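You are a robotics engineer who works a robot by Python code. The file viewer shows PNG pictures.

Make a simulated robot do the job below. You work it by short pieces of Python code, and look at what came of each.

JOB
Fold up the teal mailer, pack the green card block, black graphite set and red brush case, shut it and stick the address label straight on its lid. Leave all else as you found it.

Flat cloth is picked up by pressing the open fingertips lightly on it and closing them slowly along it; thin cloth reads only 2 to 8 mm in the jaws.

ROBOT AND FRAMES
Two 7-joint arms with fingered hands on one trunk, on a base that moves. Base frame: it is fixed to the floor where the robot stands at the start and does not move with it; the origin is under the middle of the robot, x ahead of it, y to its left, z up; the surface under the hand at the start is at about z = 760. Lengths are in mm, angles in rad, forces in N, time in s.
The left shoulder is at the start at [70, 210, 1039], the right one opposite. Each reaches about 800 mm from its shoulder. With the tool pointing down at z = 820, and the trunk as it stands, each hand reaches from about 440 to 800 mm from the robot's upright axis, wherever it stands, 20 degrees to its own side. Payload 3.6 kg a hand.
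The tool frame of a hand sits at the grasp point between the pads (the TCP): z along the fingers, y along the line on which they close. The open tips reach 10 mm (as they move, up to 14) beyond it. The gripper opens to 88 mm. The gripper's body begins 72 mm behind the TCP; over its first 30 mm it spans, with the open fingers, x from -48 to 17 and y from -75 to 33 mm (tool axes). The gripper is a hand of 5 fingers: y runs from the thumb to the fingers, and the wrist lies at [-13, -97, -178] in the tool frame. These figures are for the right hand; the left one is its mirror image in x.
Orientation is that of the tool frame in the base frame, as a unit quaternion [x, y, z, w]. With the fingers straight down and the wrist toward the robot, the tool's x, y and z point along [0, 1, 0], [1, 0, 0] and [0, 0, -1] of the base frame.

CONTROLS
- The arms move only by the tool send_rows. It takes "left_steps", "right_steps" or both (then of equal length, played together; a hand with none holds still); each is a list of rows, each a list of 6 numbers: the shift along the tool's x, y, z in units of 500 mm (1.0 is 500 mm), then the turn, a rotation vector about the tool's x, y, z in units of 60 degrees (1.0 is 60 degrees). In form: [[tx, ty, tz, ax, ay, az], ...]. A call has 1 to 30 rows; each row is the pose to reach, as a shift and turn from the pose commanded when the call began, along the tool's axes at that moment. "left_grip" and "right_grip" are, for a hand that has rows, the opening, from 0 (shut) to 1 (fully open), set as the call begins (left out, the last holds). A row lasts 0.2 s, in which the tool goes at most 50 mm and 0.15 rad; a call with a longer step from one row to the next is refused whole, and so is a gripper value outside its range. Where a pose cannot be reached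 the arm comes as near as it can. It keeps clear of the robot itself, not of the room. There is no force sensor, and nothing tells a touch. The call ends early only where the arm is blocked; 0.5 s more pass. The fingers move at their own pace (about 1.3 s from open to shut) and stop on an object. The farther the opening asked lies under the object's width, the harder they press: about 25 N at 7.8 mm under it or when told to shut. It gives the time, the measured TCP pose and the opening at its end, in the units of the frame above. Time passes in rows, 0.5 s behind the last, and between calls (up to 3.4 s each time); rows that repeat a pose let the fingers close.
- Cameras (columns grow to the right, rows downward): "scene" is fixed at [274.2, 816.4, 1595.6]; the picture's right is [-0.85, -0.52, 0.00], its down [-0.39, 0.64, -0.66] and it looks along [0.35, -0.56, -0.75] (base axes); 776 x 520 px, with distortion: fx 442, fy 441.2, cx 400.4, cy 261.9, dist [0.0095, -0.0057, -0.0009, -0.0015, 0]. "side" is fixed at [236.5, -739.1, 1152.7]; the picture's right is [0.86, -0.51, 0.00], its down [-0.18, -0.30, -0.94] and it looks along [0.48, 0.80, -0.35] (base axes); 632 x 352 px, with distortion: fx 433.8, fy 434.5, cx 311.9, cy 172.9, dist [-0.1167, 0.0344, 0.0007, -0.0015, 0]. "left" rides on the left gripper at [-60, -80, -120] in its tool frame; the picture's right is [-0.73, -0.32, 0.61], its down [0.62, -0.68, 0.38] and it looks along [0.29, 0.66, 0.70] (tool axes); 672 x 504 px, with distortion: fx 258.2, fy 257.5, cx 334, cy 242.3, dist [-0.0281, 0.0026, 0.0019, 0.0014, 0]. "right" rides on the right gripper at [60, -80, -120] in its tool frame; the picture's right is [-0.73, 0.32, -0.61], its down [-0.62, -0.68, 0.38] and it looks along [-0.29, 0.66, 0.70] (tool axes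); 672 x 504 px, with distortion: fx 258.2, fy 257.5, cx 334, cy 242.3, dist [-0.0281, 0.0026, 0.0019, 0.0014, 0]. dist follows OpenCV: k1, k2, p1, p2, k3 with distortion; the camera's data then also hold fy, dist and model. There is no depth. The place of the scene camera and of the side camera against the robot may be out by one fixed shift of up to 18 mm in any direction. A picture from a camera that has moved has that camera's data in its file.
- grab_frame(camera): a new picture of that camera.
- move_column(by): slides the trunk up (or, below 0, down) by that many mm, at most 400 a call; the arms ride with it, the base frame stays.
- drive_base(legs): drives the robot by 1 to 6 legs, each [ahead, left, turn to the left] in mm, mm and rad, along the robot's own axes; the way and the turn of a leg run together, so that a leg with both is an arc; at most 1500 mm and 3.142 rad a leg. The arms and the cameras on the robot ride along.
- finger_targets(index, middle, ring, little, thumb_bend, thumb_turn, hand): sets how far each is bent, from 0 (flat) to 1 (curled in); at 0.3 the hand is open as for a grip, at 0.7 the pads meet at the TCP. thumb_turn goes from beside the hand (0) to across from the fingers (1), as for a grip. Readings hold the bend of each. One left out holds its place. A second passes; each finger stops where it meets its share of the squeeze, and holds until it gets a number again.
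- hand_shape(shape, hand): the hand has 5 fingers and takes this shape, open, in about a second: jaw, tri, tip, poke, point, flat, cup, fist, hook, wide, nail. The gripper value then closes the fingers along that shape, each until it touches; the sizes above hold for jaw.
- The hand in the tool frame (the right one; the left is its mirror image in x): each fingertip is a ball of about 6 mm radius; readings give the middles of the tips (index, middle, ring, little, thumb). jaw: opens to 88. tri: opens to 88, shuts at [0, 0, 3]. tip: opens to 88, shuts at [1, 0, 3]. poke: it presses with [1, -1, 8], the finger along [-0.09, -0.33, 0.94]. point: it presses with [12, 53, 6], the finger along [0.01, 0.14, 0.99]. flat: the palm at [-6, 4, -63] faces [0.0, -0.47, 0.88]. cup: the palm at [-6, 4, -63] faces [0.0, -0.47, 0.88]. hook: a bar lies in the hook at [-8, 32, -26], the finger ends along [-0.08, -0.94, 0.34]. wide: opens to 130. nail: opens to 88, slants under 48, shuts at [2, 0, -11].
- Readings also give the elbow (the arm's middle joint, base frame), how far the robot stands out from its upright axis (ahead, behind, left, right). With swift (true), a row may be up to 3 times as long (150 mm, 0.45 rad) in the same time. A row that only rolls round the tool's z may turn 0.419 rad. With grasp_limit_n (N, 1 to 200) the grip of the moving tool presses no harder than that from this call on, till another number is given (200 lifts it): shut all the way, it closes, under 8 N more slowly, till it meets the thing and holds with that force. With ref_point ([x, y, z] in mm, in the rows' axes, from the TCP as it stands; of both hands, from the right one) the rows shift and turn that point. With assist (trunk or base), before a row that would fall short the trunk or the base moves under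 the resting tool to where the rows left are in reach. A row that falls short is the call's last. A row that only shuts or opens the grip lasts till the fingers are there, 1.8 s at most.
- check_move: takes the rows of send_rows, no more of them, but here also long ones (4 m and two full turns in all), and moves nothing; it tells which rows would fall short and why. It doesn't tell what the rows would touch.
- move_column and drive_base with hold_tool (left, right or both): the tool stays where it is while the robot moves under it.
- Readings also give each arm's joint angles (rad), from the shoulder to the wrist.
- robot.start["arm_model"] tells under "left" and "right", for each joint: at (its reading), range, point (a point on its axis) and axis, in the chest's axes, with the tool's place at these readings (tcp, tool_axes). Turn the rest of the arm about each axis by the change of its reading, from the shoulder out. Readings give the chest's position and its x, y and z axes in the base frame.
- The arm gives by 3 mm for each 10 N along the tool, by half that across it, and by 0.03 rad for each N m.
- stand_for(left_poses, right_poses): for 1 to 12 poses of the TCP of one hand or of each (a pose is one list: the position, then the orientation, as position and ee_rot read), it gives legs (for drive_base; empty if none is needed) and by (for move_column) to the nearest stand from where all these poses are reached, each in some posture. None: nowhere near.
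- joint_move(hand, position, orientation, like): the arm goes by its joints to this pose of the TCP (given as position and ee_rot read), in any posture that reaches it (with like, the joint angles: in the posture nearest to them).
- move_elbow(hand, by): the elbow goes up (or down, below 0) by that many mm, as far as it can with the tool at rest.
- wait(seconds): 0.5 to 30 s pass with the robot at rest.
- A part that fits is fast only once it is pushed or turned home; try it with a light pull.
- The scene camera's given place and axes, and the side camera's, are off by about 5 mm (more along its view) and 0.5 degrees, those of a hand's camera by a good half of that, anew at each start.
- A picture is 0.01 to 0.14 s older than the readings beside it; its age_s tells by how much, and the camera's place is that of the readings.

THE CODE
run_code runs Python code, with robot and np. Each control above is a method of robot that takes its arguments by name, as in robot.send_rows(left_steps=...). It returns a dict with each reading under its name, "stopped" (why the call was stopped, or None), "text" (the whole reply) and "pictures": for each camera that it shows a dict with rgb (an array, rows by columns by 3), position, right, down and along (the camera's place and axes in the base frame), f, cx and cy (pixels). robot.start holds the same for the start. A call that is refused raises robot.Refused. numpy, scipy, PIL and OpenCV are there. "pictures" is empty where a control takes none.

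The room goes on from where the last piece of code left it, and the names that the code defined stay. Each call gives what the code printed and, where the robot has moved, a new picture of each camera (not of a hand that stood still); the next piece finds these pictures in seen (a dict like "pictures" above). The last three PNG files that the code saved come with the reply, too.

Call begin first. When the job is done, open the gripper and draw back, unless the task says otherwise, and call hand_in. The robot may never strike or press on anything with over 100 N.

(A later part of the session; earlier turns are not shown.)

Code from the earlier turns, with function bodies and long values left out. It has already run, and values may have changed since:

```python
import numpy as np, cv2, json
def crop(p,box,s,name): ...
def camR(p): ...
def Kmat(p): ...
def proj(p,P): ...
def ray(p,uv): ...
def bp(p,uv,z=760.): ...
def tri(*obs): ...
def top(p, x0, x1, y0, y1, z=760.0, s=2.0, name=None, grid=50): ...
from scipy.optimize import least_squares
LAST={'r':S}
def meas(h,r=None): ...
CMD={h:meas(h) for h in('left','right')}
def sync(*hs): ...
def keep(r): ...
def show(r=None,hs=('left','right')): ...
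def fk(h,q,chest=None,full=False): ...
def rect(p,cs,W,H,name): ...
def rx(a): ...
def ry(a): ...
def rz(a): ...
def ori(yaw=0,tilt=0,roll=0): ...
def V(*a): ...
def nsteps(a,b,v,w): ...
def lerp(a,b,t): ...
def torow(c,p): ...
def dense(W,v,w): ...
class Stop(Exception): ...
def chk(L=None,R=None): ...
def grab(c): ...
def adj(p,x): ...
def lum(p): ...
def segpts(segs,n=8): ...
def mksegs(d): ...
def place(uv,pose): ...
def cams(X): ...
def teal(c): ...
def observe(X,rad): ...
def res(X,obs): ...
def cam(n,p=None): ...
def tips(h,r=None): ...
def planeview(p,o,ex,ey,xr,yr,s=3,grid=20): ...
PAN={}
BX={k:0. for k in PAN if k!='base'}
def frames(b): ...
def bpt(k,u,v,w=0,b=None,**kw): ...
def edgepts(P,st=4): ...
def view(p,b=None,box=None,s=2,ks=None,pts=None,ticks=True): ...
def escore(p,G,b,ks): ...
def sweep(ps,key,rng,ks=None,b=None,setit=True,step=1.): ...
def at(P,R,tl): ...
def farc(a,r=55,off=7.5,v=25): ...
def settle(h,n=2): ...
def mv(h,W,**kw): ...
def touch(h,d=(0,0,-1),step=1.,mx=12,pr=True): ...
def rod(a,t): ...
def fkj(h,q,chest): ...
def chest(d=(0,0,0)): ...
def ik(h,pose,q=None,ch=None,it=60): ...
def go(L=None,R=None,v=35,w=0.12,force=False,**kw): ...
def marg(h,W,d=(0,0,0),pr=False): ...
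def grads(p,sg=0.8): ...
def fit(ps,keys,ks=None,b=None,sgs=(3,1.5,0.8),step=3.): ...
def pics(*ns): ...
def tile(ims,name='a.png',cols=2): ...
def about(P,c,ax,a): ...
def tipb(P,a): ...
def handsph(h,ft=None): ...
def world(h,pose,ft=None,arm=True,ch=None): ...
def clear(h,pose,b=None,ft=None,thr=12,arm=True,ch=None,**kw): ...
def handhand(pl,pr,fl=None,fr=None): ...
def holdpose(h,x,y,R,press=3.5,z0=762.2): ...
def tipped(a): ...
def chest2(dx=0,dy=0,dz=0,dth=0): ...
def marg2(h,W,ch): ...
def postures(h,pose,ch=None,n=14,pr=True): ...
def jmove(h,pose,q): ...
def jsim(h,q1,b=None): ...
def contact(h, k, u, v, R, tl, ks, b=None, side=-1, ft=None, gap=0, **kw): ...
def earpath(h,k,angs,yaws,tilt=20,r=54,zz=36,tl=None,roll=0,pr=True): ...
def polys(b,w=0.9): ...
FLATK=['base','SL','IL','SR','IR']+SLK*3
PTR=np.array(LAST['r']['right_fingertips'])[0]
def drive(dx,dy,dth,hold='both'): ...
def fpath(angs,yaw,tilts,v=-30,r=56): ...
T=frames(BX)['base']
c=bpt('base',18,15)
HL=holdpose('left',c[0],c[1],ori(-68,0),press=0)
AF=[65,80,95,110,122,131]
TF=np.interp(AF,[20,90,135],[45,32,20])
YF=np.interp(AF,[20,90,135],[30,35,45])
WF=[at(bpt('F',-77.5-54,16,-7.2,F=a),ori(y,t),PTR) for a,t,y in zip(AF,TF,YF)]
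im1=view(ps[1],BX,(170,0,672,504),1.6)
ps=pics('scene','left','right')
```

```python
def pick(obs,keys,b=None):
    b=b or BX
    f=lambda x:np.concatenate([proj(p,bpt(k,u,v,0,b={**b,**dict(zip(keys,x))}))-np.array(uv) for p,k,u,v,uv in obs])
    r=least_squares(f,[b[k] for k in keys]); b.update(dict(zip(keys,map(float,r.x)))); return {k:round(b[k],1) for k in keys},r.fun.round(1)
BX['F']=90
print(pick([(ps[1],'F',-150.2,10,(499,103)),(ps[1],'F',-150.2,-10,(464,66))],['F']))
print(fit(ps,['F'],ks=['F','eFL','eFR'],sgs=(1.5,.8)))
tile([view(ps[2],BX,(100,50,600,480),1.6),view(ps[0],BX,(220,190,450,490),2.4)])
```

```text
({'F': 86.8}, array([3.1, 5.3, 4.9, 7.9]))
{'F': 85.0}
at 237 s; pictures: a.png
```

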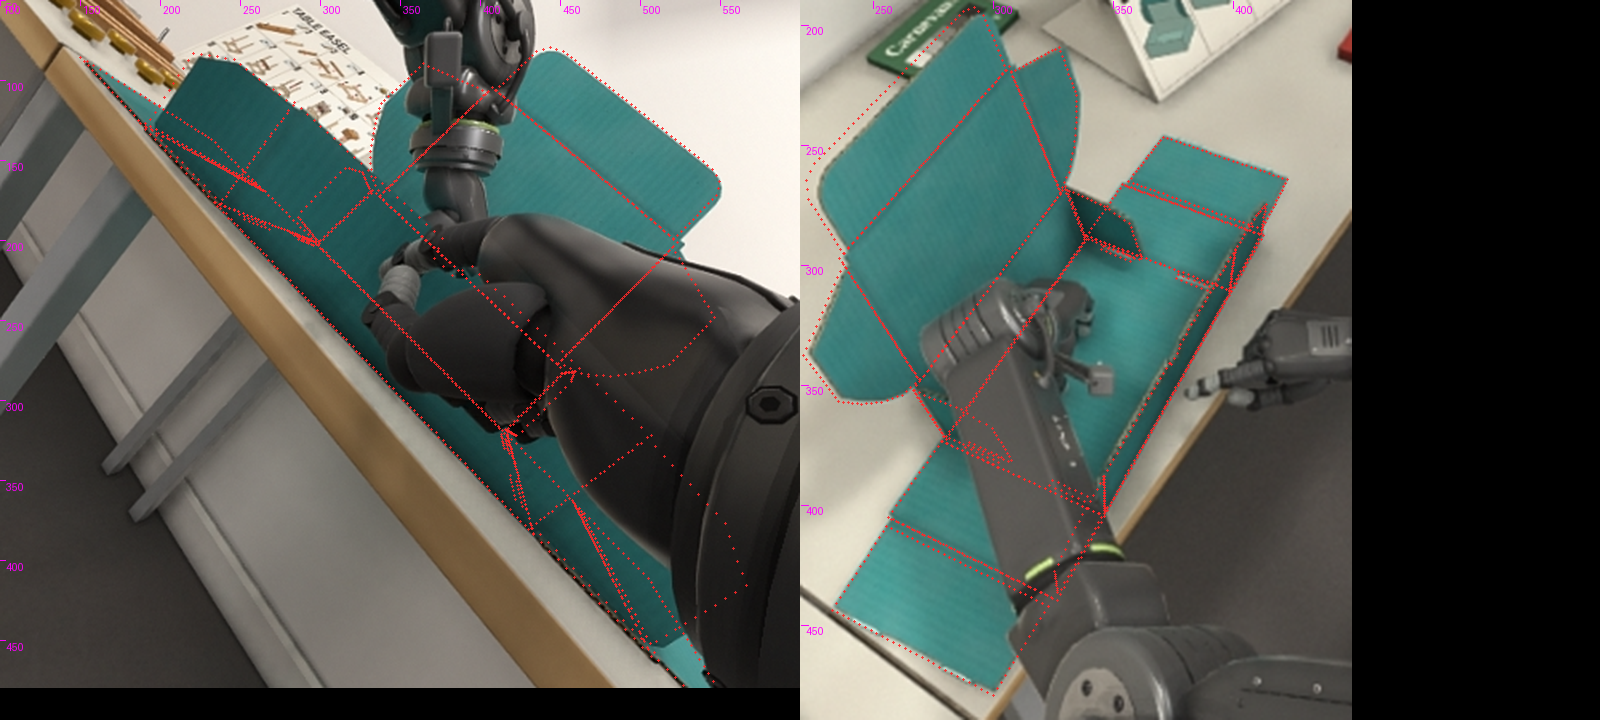

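```python
BX.update(x=639,y=457,yaw=6.8)
AF=[65,80,95,110,122,131,137]; TF=np.interp(AF,[20,90,135],[45,32,20]); YF=np.interp(AF,[20,90,135],[30,35,45])
WF=[at(bpt('F',-77.5-54,16,-7.2,F=a),ori(y,t),PTR) for a,t,y in zip(AF,TF,YF)]
go(R=WF[1:],v=7,w=.06); go(R=WF[-2::-1],v=14)
ps=pics('scene','left','right'); BX['F']=89; print(sweep(ps,'F',(82,100),ks=['F','eFL','eFR'],step=.5))
AE=[-12,0,15,30,45,60,75,90,105,118,130,140]
BX['F']=min(BX['F'],90)
W=earpath('right','eFR',AE,np.interp(AE,[0,90,140],[25,65,92]),tl=PTR,zz=24,tilt=15)
view(ps[0],BX,(220,190,450,490),2.4).save('a.png')
```

```text
(95.5, 1.17)
-12 [522. 244. 772.] {}
0 [534. 243. 772.] {}
15 [552. 240. 772.] {}
30 [570. 241. 772.] {}
45 [586. 246. 772.] {}
60 [600. 255. 772.] {}
75 [612. 265. 772.] {}
90 [620. 278. 772.] {}
105 [625. 291. 772.] {}
118 [627. 302. 772.] {}
130 [627. 313. 772.] {}
140 [625. 320. 772.] {}
[0.14, 0.14, 0.23, 0.36, 0.5, 0.91, 0.88, 0.81, 0.65, 0.54, 0.45, 0.38]
at 242 s; pictures: scene, right, side, a.png
```

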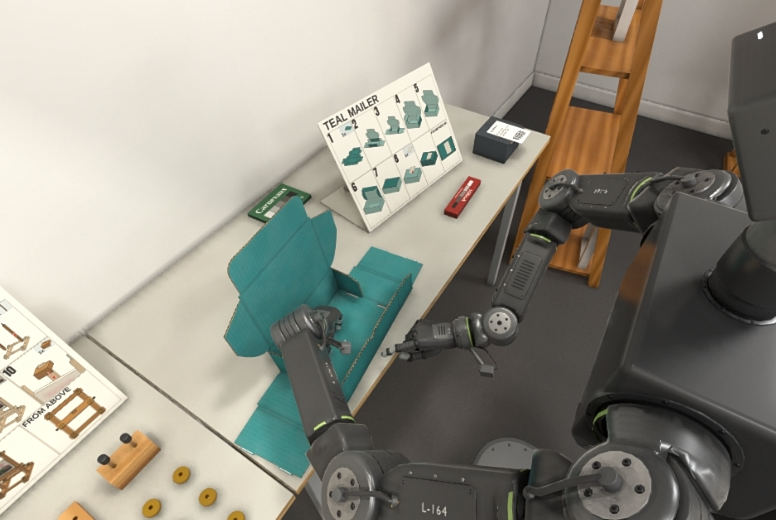

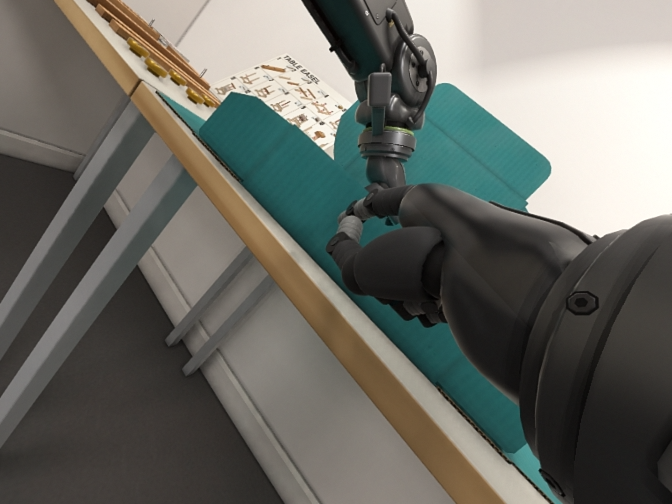

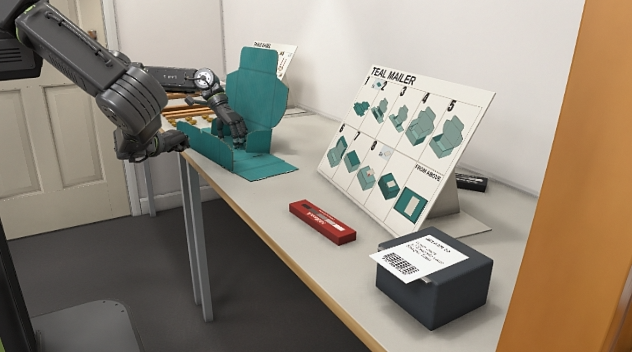

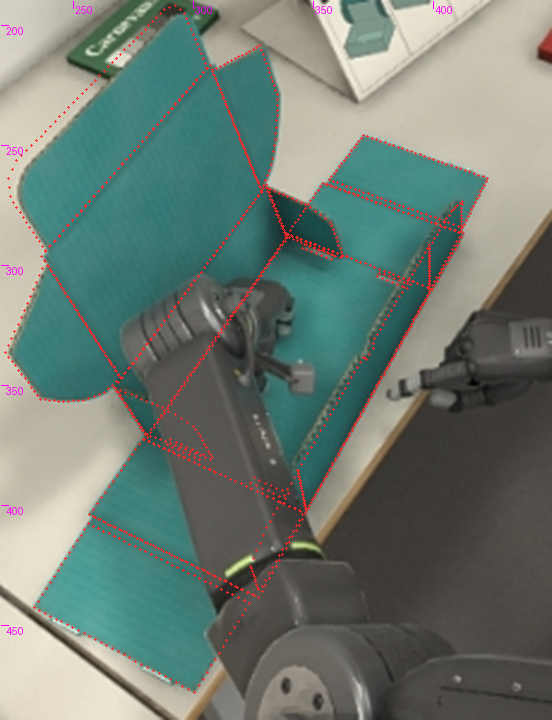

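```python
AE=[-12,0,15,30,45,60,75,90,105,118,130,138]
W=earpath('right','eFR',AE,np.interp(AE,[0,90,140],[40,68,92]),tl=PTR,zz=24,tilt=15,pr=False); print(marg('right',W))
go(R=[(CMD['right'][0]+V(-15,0,20),None),(W[0][0]+V(-15,0,25),W[0][1]),W[0]],v=25,quiet=False)
go(R=W[1:],v=8,w=.06,quiet=False)
go(R=W[-2:5:-1],v=14)
go(R=(CMD['right'][0]+V(0,-30,45),None))
ps=pics('scene','left','right'); print(fit(ps,['x','y','yaw'],ks=FLATK,sgs=(1.5,.8)),sweep(ps,'F',(75,100),ks=['F','eFL'],step=.5),sweep(ps,'eFR',(65,115)))
tile([view(ps[2],BX,(20,50,420,400),2),view(ps[1],BX,(170,0,570,350),2)])
```

```text
[0.39, 0.4, 0.5, 0.86, 0.89, 0.88, 0.82, 0.72, 0.6, 0.51, 0.44, 0.39]
right [533.6 235.7 770.9] err [ 1.4  0.9 -0.8] [0.2 0.  0.2] w 80.7 q [ 1.2   1.13 -2.06  1.9   2.6   0.24 -1.35] elb [ 297.  -33. 1115.]
t 245.8 stopped None base [85.0, 442.2, 0.012] chest [85.3, 441.4, 1182.3]
right [626.8 317.7 770.2] err [ 0.9 -1.2 -1.5] [ 0.1 -0.  -0.1] w 0.0 q [ 1.06  0.58 -1.56  0.97  2.41 -0.96 -1.72] elb [ 396.   91. 1052.]
t 251.8 stopped None base [85.0, 442.2, 0.012] chest [84.7, 440.6, 1184.7]
{'x': 638.9, 'y': 458.3, 'yaw': 6.9} (90.0, 1.3) (91.0, 1.27)
at 255 s; pictures: scene, right, side, a.png
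```

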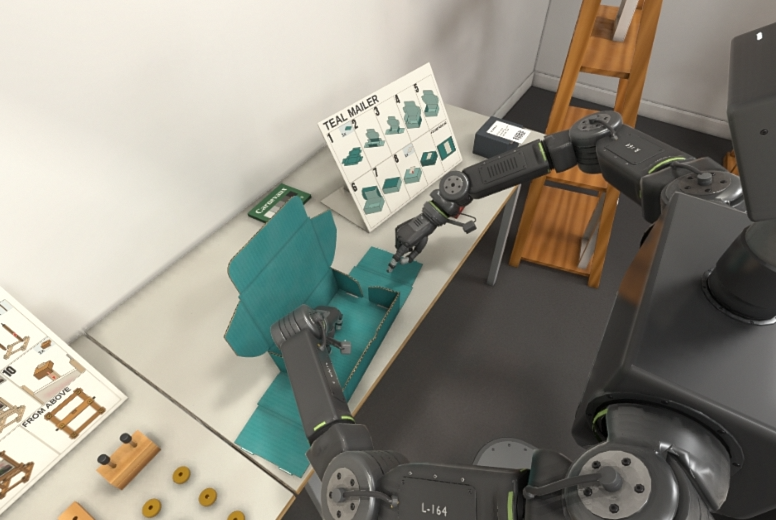

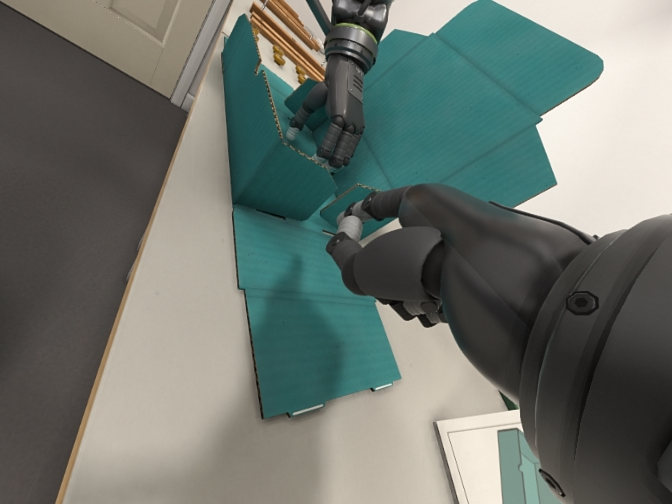

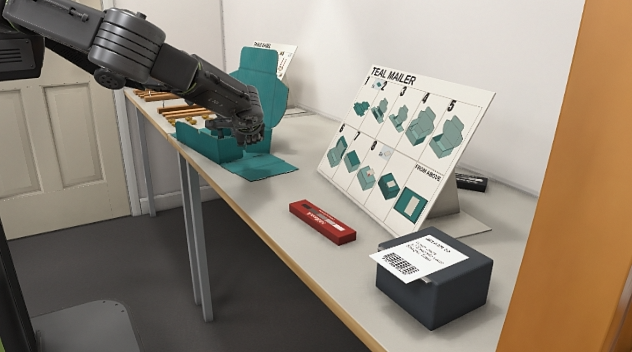

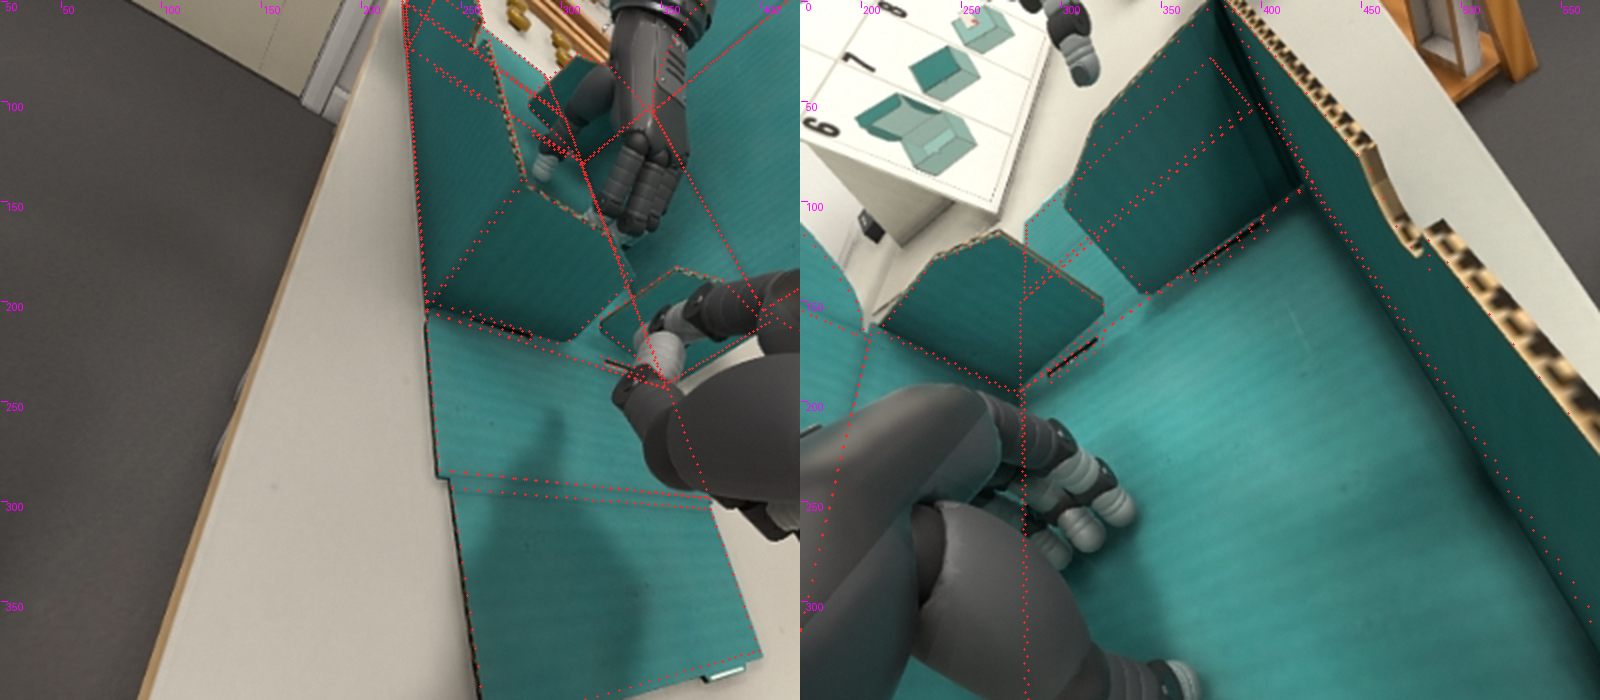

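```python
go(L=(CMD['left'][0]+V(0,0,18),None),v=5)
go(L=[(CMD['left'][0]+V(-15,0,100),None),(V(560,560,920),ori(-45,15))],R=(V(560,230,900),ori(60,20)),quiet=False)
ps=pics('scene','left','right'); print(fit(ps,['x','y','yaw'],ks=FLATK,sgs=(1.5,.8)))
B2={**BX,'x':600,'y':455,'yaw':-12}
for b in (BX,B2):
    g=(bpt('base',-77.5,40,48,b=b),ori(b['yaw'],8)); postures('left',g); print(chk(L=[(g[0]+V(0,0,70),g[1]),g])[:200].split('\n')[0])
postures('left',CMD['left'])
```

```text
left [559.3 562.8 919.2] err [-0.7  2.8 -0.8] [ 0.   0.1 -0.3] w 48.6 q [ 0.27  0.59 -0.35  2.14 -2.28  1.19  3.02] elb [247. 816. 942.]
right [560.3 229.4 900.5] err [ 0.3 -0.6  0.5] [0.  0.1 0.2] w 0.0 q [ 1.28  1.29 -1.71  1.9   2.29 -0.39 -1.12] elb [ 268.  -52. 1149.]
t 258.3 stopped None base [85.0, 442.2, 0.012] chest [87.1, 442.2, 1184.7]
{'x': 638.8, 'y': 458.0, 'yaw': 6.8}
left 0.15 [ 1.61  0.19 -2.37  1.91 -2.62  1.26 -0.8 ] elb [ 457.  695. 1176.]
left 0.13 [ 0.01 -0.14 -0.46  1.91  2.64  1.28 -2.65] elb [181. 599. 883.]
left 0.11 [ 1.54  0.25 -2.29  1.91  0.49 -1.31  2.25] elb [ 453.  712. 1158.]
left hand would fall short: row 1, 2 (row 1: joint 6, 7 at its end (1 is at the shoulder); short by 55.0 mm and 0.628 rad; another posture of the arm reaches the last pose; with assist the robot looks
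left 0.2 [ 1.04  0.67 -1.74  2.07  0.15 -1.21  1.52] elb [ 369.  826. 1050.]
left hand would fall short: row 1, 2 (row 1: joint 6, 7 at its end (1 is at the shoulder); short by 45.0 mm and 0.384 rad; another posture of the arm reaches the last pose; with assist the robot looks
left 0.38 [ 1.37  1.05 -1.75  2.13  0.74 -0.51  0.7 ] elb [ 321.  907. 1144.]
left 0.38 [ 0.8   1.   -1.08  2.13  0.88 -0.74  0.33] elb [ 292.  900. 1064.]
left 0.38 [ 1.33  1.05 -1.71  2.13 -2.38  0.53 -2.47] elb [ 320.  908. 1140.]
left 0.09 [ 0.23  0.43 -0.24  2.13 -2.33  1.31  2.91] elb [243. 777. 918.]
at 258 s; pictures: scene, right, left, side
```

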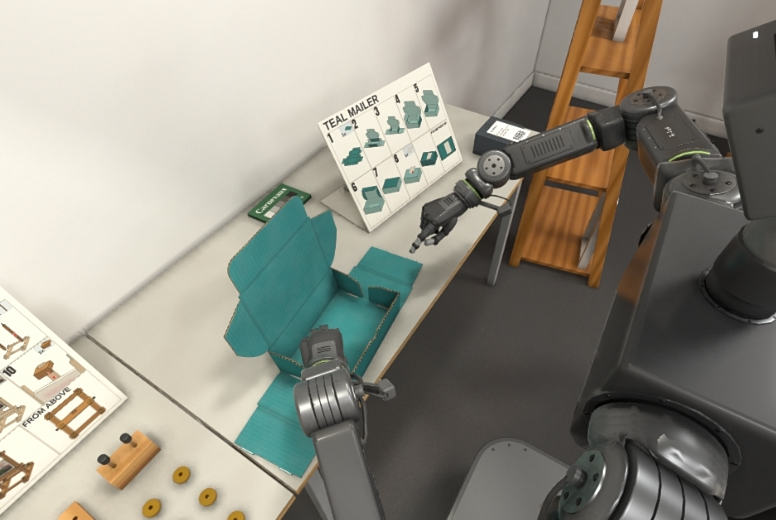

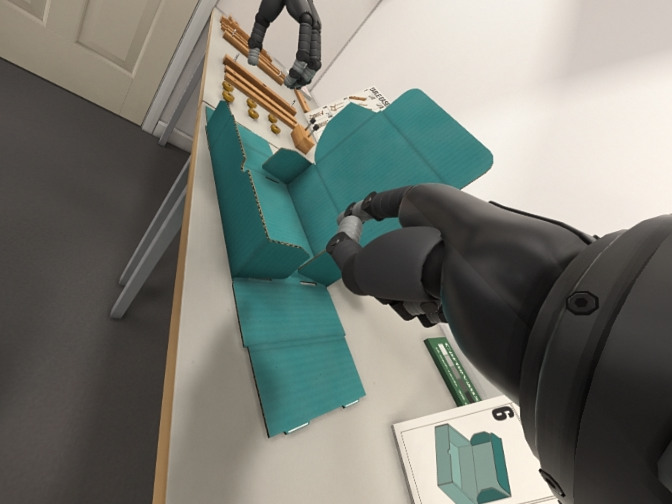

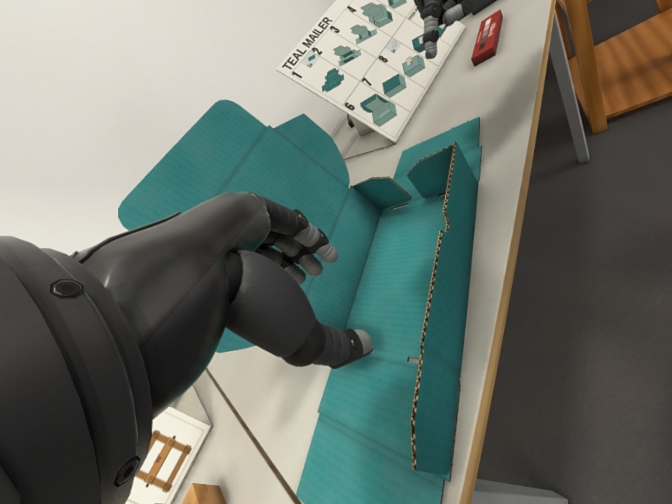

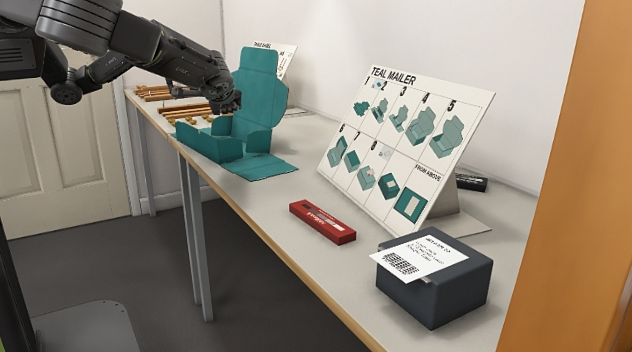

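```python
def normal(h,pose,pr=False):
    P=postures(h,pose,pr=pr,n=20); c=[o for o in P if abs(o[1][4])<1.6 and -0.3<o[1][6]<2.3]
    c.sort(key=lambda o:-(min(o[0],.4)+o[2][3][2]/1000)); return c[0][1]
def reposture(h,b=None):
    q=normal(h,CMD[h]); s=jsim(h,q,b); print(h,q.round(2),s)
    if s[0] and min(s[0].values())<35: raise Stop('too near')
    jmove(h,CMD[h],q)
go(L=(V(560,660,980),ori(-50,10)),R=(V(540,200,980),ori(35,15)))
r=keep(robot.move_column(by=40)); sync()
reposture('left'); reposture('right')
for b in (BX,B2):
    g=(bpt('base',-77.5,85,48,b=b),ori(b['yaw'],8)); print(marg('left',[g],pr=True))
```

```text
left [ 1.21  1.3  -1.31  2.05  1.6  -0.72 -0.21] ({}, array([ 539.,  552., 1018.]), array([ 646.,  663., 1198.]))
left [ 560.3  662.7 1018.5] err [-0.8  0.1  0.5] [0. 0. 0.] w 49.0 q [ 1.13  1.29 -1.24  2.06  1.58 -0.74 -0.2 ] elb [ 255.  940. 1187.]
t 264.9 stopped None base [85.0, 442.2, 0.012] chest [87.0, 441.5, 1226.3]
right [ 1.5   1.5  -1.72  2.27  1.14 -0.52  0.35] ({}, array([ 537.,  200., 1019.]), array([ 539.,  202., 1020.]))
right [ 539.4  203.3 1019.5] err [0.  1.2 0.4] [0. 0. 0.] w 0.0 q [ 1.73  1.51 -1.94  2.28  1.16 -0.52  0.36] elb [ 208.  -71. 1216.]
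t 265.8 stopped None base [85.0, 442.2, 0.012] chest [86.6, 441.9, 1219.6]
0.02 [ 0.56  0.56 -1.24  1.91 -0.06 -1.39  1.38] elb [305. 795. 993.] wr [430. 531. 972.]
[0.02]
0.36 [ 0.68  0.77 -1.39  1.99  0.07 -1.06  1.25] elb [ 304.  849. 1038.] wr [426. 592. 972.]
[0.36]
at 266 s; pictures: scene, right, left, side
```

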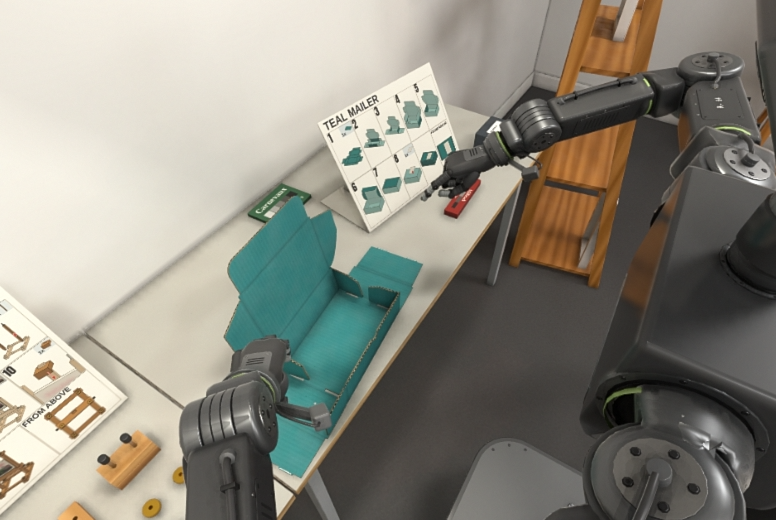

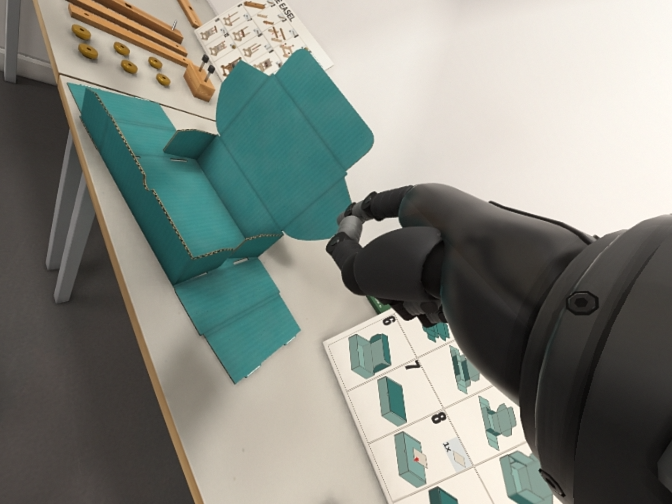

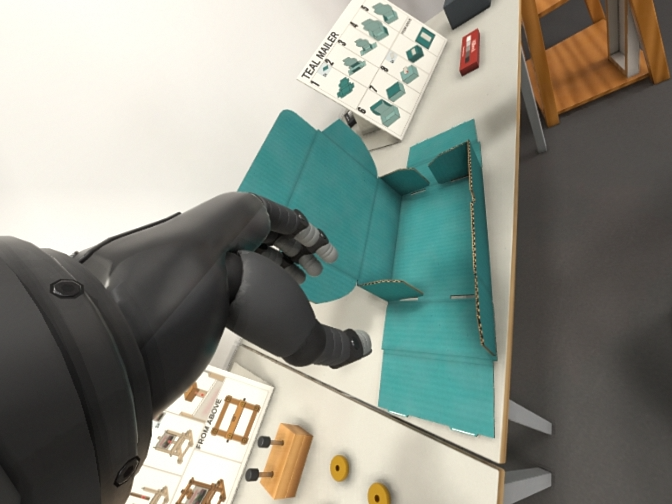

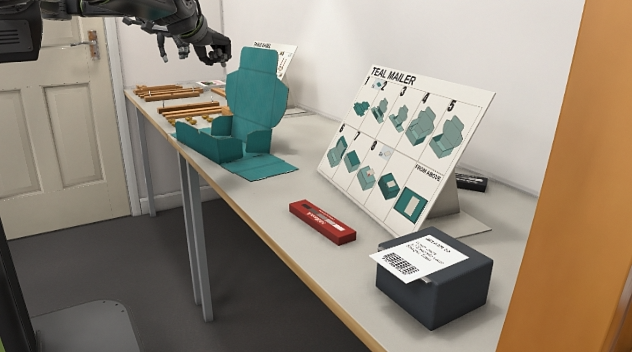

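```python
def gF(b,v=75,z=52,tilt=14): return (bpt('base',-77.5,v,z,b=b),ori(b['yaw'],tilt))
g=gF(BX); print(clear('left',g,thr=10))
go(L=[(g[0]+V(0,0,80),g[1]),g],lg=0.45,v=25,quiet=False)
go(L=[g]*3,lg=0.0,lim=14,quiet=False); print(LAST['r']['left_fingertips'])
W=[gF({**BX,**{k:BX[k]+(B2[k]-BX[k])*t for k in('x','y','yaw')}}) for t in np.linspace(0,1,6)[1:]]
go(L=W,v=6,w=.04,quiet=False)
BX.update(x=600,y=455,yaw=-12)
ps=pics('scene','left','right'); print(fit(ps,['x','y','yaw'],ks=FLATK+['F','B','lid'],sgs=(3,1.5,.8)))
view(ps[2],BX,(0,0,420,420),2).save('a.png')
```

```text
{}
left [552.9 522.4 814.9] err [-0.  -0.8  1.3] [-0.1  0.2  0.2] w 39.8 q [ 1.47  0.3  -2.4   1.93  0.27 -1.38  2.37] elb [ 448.  727. 1169.]
t 269.2 stopped None base [85.0, 442.3, 0.012] chest [87.5, 440.3, 1219.9]
left [553.1 522.  814.9] err [ 0.2 -1.2  1.3] [-0.   0.2  0.1] w 0.1 q [ 1.48  0.3  -2.4   1.93  0.27 -1.38  2.37] elb [ 448.  727. 1169.]
t 272.2 stopped None base [85.0, 442.2, 0.012] chest [87.5, 439.9, 1219.9]
[[-4.9, 5.2, 4.3], [7.6, 4.7, 1.0], [23.0, 3.1, 0.5], [36.4, 4.9, -10.2], [-0.5, -5.9, 1.2]]
left [541.2 545.6 815.5] err [1.4 1.1 1.9] [-0.1  0.   0.2] w 0.1 q [ 1.36  0.61 -2.28  2.02 -0.08 -1.11  2.03] elb [ 402.  815. 1148.]
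t 274.7 stopped None base [85.0, 442.2, 0.012] chest [86.7, 441.1, 1220.7]
{'x': 608.1, 'y': 456.3, 'yaw': -7.4}
at 275 s; pictures: scene, left, side, a.png
```

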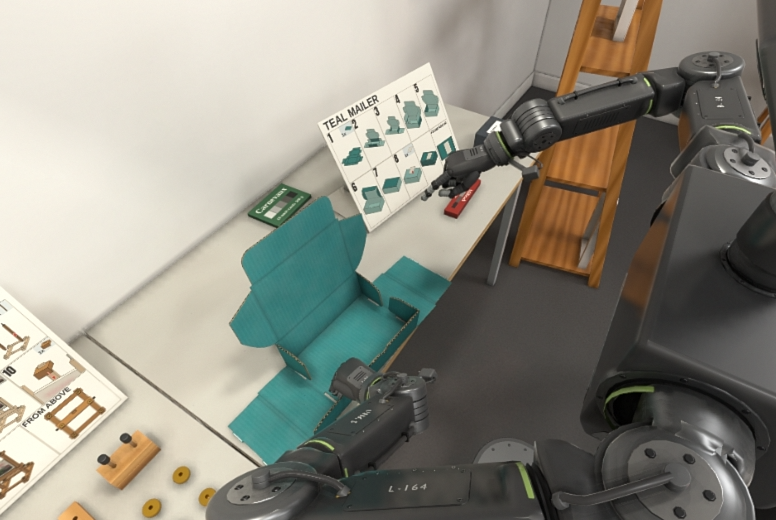

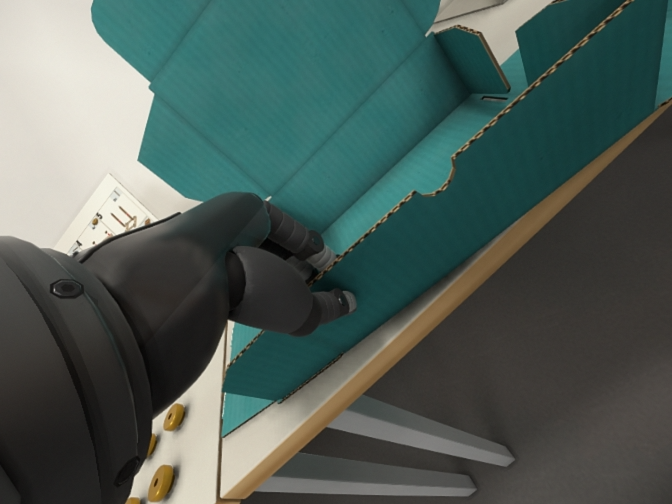

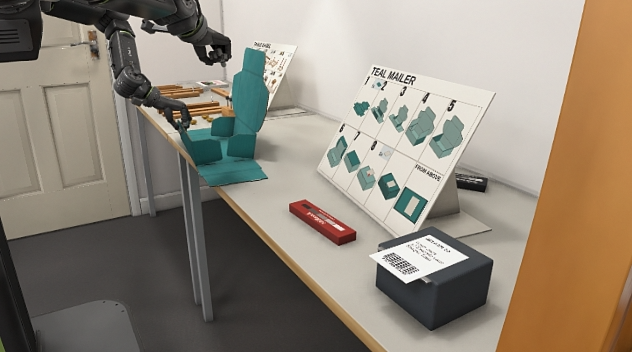

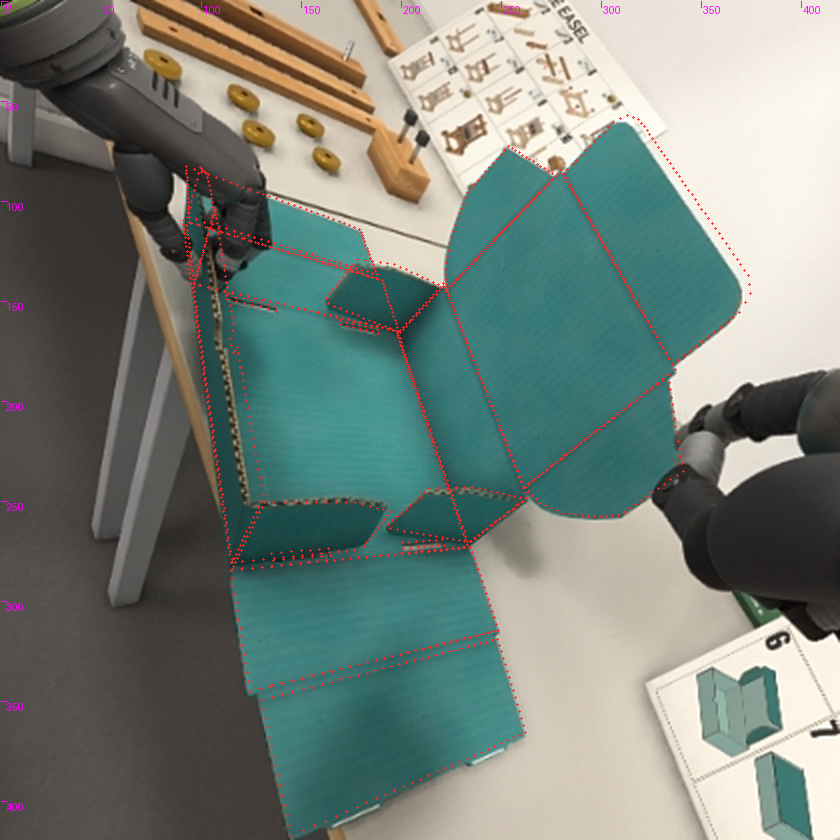

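```python
B3={**B2,'yaw':-19,'x':592,'y':447}
print(gF(B2)[0],gF(B3)[0])
go(L=[gF(B3)],v=5,w=.03)
p=CMD['left']; go(L=(p[0]+rz(-15).apply([7,0,0]),ori(-15,14)),v=3,w=.03)
go(L=[CMD['left']]*2,lg=0.45)
go(L=(CMD['left'][0]+V(0,0,80),None))
BX.update(x=600,y=452,yaw=-14)
ps=pics('scene','left','right'); print(fit(ps,['x','y','yaw'],ks=FLATK+['F','B','lid'],sgs=(3,1.5,.8)))
print(sweep(ps,'F',(75,100),ks=['F','eFL','eFR'],step=.5),sweep(ps,'B',(70,95),ks=['B','eBL','eBR','lid','dR','dL'],step=.5),sweep(ps,'eFR',(75,110)),sweep(ps,'eBR',(75,110)),sweep(ps,'eBL',(75,110)),sweep(ps,'eFL',(-10,20)))
view(ps[2],BX,(0,0,420,440),2).save('a.png')
```

```text
[539.78693775 544.47422609 813.6       ] [543.13992198 543.14542514 813.6       ]
{'x': 612.6, 'y': 451.3, 'yaw': -10.2}
(85.5, 1.35) (79.0, 1.33) (91.0, 1.36) (98.0, 1.59) (92.0, 1.24) (-2.0, 1.42)
at 280 s; pictures: scene, left, side, a.png
```

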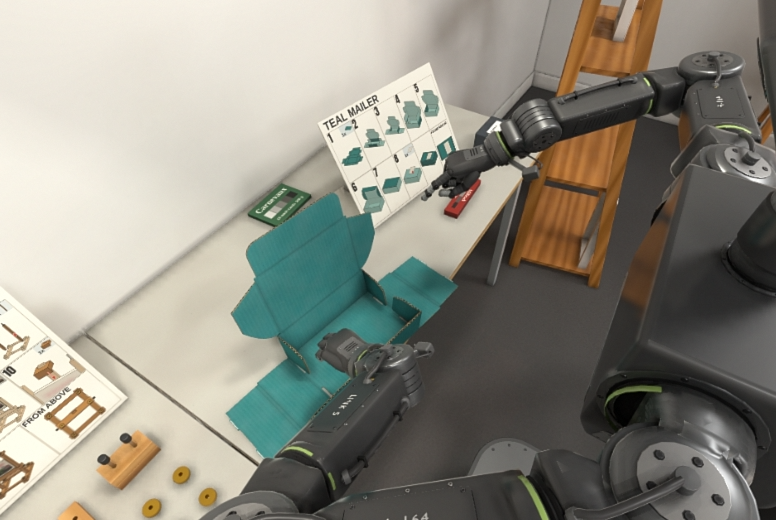

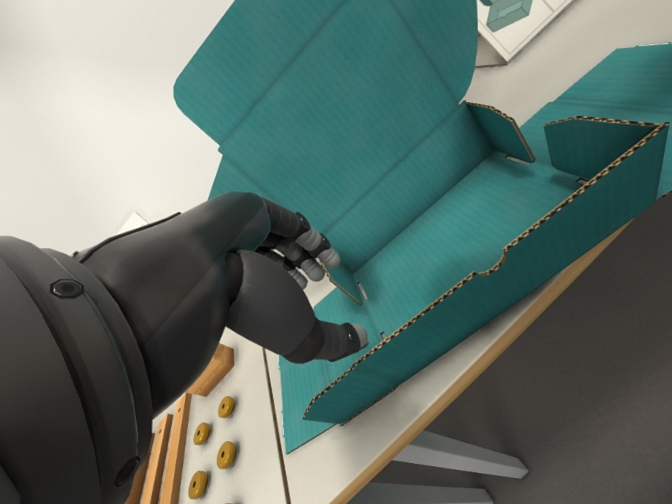

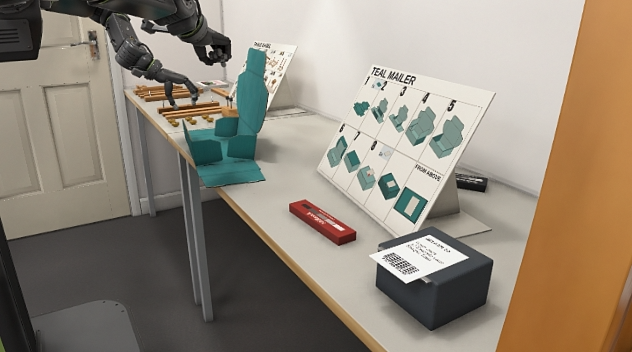

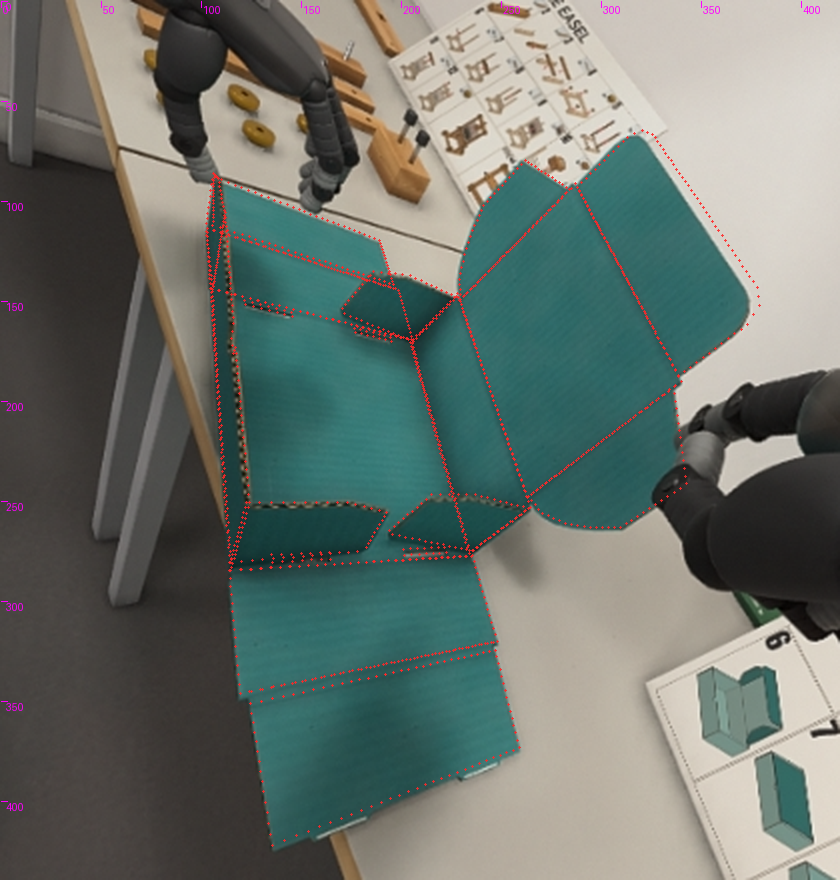

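```python
PAN['tuck']=('lid',(304,0),(1,0),[(304,-105),(357,-105),(369,-99),(374,-87),(374,87),(369,99),(357,105),(304,105)])
go(L=(V(600,520,900),ori(-60,5)),lg=0.5)
c=bpt('base',0,38); HL=holdpose('left',c[0],c[1],ori(-78,0),press=0)
print(clear('left',HL,thr=20)); print(marg('left',[HL],pr=True))
AS=[-14,0,10,20,32,45,60,75,88]
def spath(h,s,AS,tl,yaws,tilts,us,r=60,rolls=None):
    k='S'+('L' if s>0 else 'R'); W=[]
    for i,a in enumerate(AS):
        p=at(bpt(k,us[i],s*(121.5+r),-7.2,**{k:a}),ori(BX['yaw']-s*yaws[i],tilts[i],0 if rolls is None else rolls[i]),tl); W.append(p)
        print(a,p[0].round(),clear(h,p,thr=7,**{k:max(a,0)}))
    print(marg(h,W)); return W
WS=spath('right',-1,AS,PTR,[25,25,27,30,35,45,60,70,75],[50,50,50,50,48,45,40,35,30],[-66,-66,-64,-58,-55,-50,-45,-35,-25])
```

```text
{'thumb:base': 0, 'index:base': 0, 'middle:base': 0, 'ring:base': 2, 'thumb:table': 2, 'index:table': 2, 'middle:table': 2, 'ring:table': 4, 'little:base': 13}
0.5 [ 1.29  0.36 -2.06  1.13 -0.83  0.46  2.01] elb [ 433.  738. 1124.] wr [612. 586. 949.]
[0.5]
-14 [486. 268. 699.] {'index:SR': 6, 'index:table': 7}
0 [485. 264. 714.] {'index:SR': -5, 'index:TR': 1, 'index:IR': 6}
10 [488. 263. 724.] {'index:SR': -6, 'index:TR': -2, 'index:IR': 3, 'index:table': 6}
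20 [495. 261. 734.] {'index:SR': -5, 'index:TR': -4, 'index:IR': -2}
32 [500. 262. 748.] {'index:TR': -2, 'index:IR': -2, 'index:SR': -1}
45 [509. 263. 761.] {'index:SR': 1, 'index:TR': 2, 'index:IR': 3}
60 [523. 265. 776.] {'index:SR': 1, 'index:TR': 5}
75 [541. 272. 787.] {'index:SR': 1}
88 [556. 280. 795.] {'index:SR': 1, 'index:eFR': 7}
[0.44, 0.47, 0.46, 0.43, 0.41, 0.29, 0.03, -0.17, -0.27]
at 282 s; pictures: scene, left, side
```

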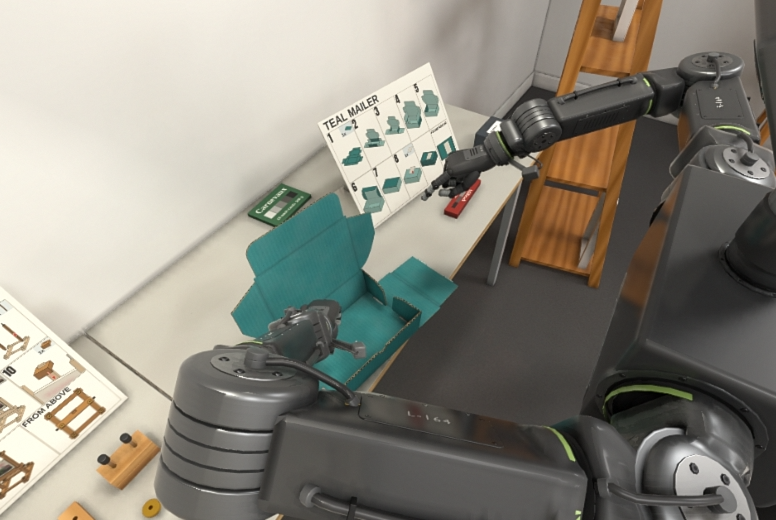

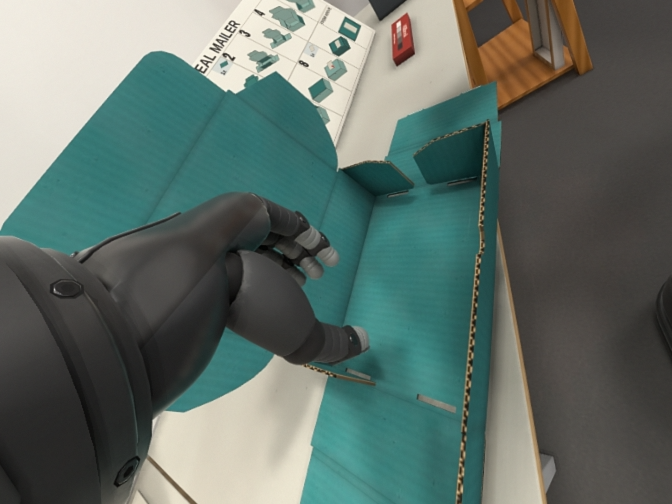

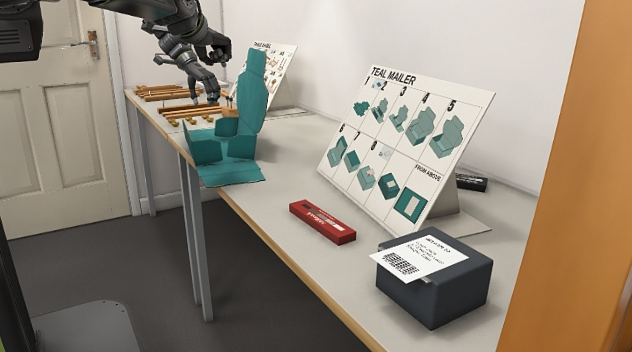

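```python
go(L=[(HL[0]+V(0,0,110),HL[1]),(HL[0]+V(0,0,6),HL[1])]); go(L=(HL[0]+V(0,0,-7),HL[1]),v=4,quiet=False)
def chkd(h,W,v=35,w=.12):
    out=dense({h:W},v,w)[h]; idx=np.unique(np.round(np.linspace(0,len(out)-1,min(len(out),30))).astype(int))
    return robot.check_move(**{h+'_steps':[torow(CMD[h],out[i]) for i in idx]})['text'].split('\n')[0][:300]
pre=[(WS[0][0]+V(-30,-10,130),ori(20,35)),(WS[0][0]+V(-30,-5,5),WS[0][1])]
print(chkd('right',pre+WS)); marg('right',pre+WS,pr=True)
```

```text
left [621.1 487.8 772.9] err [ 1.7 -0.9  8.4] [-0.5  0.1  0.2] w 43.9 q [ 1.44  0.24 -2.41  1.12 -0.13  0.38  1.58] elb [ 450.  708. 1158.]
t 284.6 stopped None base [85.0, 442.2, 0.012] chest [85.2, 440.9, 1219.2]
every row is in reach
0.35 [ 0.48  1.19 -1.64  2.16 -1.09 -0.92  2.03] elb [ 222.  -41. 1093.] wr [290. 184. 919.]
0.45 [-0.07  0.71 -1.09  1.43 -1.88 -0.96  2.54] elb [153.  51. 969.] wr [267. 200. 744.]
0.42 [-0.03  0.65 -1.05  1.36 -1.91 -0.9   2.58] elb [166.  65. 960.] wr [297. 205. 739.]
0.46 [-0.06  0.69 -1.01  1.44 -1.89 -0.87  2.54] elb [158.  56. 966.] wr [297. 202. 754.]
0.45 [-0.04  0.74 -1.03  1.49 -1.88 -0.85  2.55] elb [163.  45. 975.] wr [302. 193. 764.]
0.43 [ 0.02  0.79 -1.09  1.52 -1.87 -0.83  2.57] elb [176.  32. 985.] wr [313. 183. 775.]
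0.41 [ 0.12  0.88 -1.2   1.58 -1.83 -0.78  2.59] elb [ 195.   13. 1006.] wr [326. 168. 795.]
0.28 [ 0.46  0.98 -1.57  1.6  -1.81 -0.76  2.72] elb [ 246.   -6. 1045.] wr [357. 142. 818.]
0.01 [ 1.04  0.94 -2.21  1.57 -1.87 -0.79  2.99] elb [ 3.210e+02 -1.000e+00  1.104e+03] wr [411. 113. 850.]
-0.18 [ 1.32  0.82 -2.5   1.52 -1.94 -0.79  3.18] elb [ 368.   23. 1141.] wr [460. 109. 877.]
-0.29 [ 1.46  0.7  -2.65  1.49 -1.95 -0.77  3.29] elb [ 396.   47. 1166.] wr [493. 119. 900.]
at 285 s; pictures: scene, left, side
```

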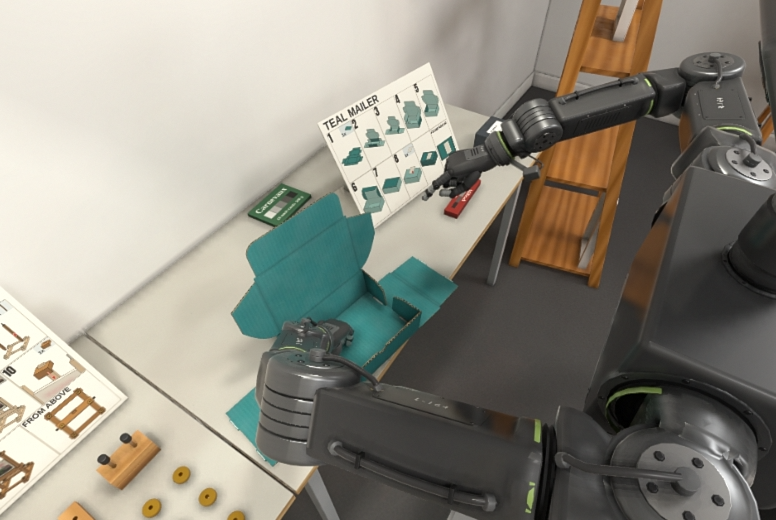

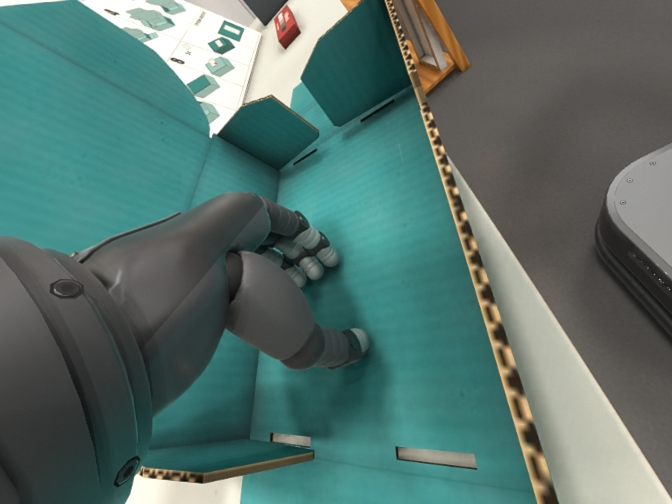

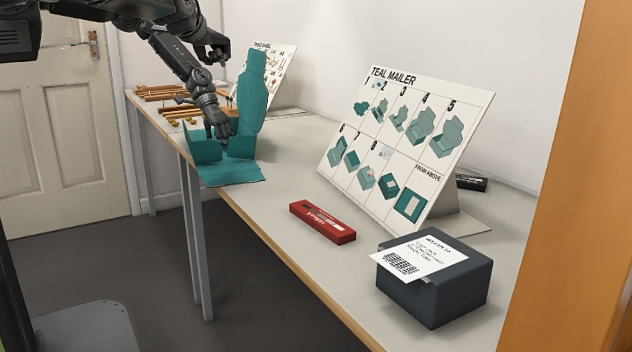

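```python
go(R=pre,quiet=False)
go(R=WS[0],v=12)
go(R=WS[1:6],v=7,w=.05,quiet=False)
ps=pics('scene','left','right','side'); print(sweep(ps,'SR',(25,65),ks=['SR','IR']))
```

```text
right [454.8 260.7 704.3] err [-1.2 -2.   0.1] [-0.1 -0.  -0.2] w 0.0 q [ 0.34  0.76 -1.75  1.44 -1.5  -1.3   2.5 ] elb [235.  44. 992.]
t 288.2 stopped None base [85.0, 442.2, 0.012] chest [84.6, 441.5, 1221.2]
right [509.4 262.8 762.3] err [0.2 0.1 1.1] [-0.2 -0.   0. ] w 0.0 q [ 0.58  0.98 -1.73  1.61 -1.73 -0.83  2.7 ] elb [ 261.   -5. 1055.]
t 292.5 stopped None base [85.0, 442.2, 0.012] chest [85.1, 441.1, 1221.5]
(45.0, 1.35)
at 292 s; pictures: scene, right, side
```

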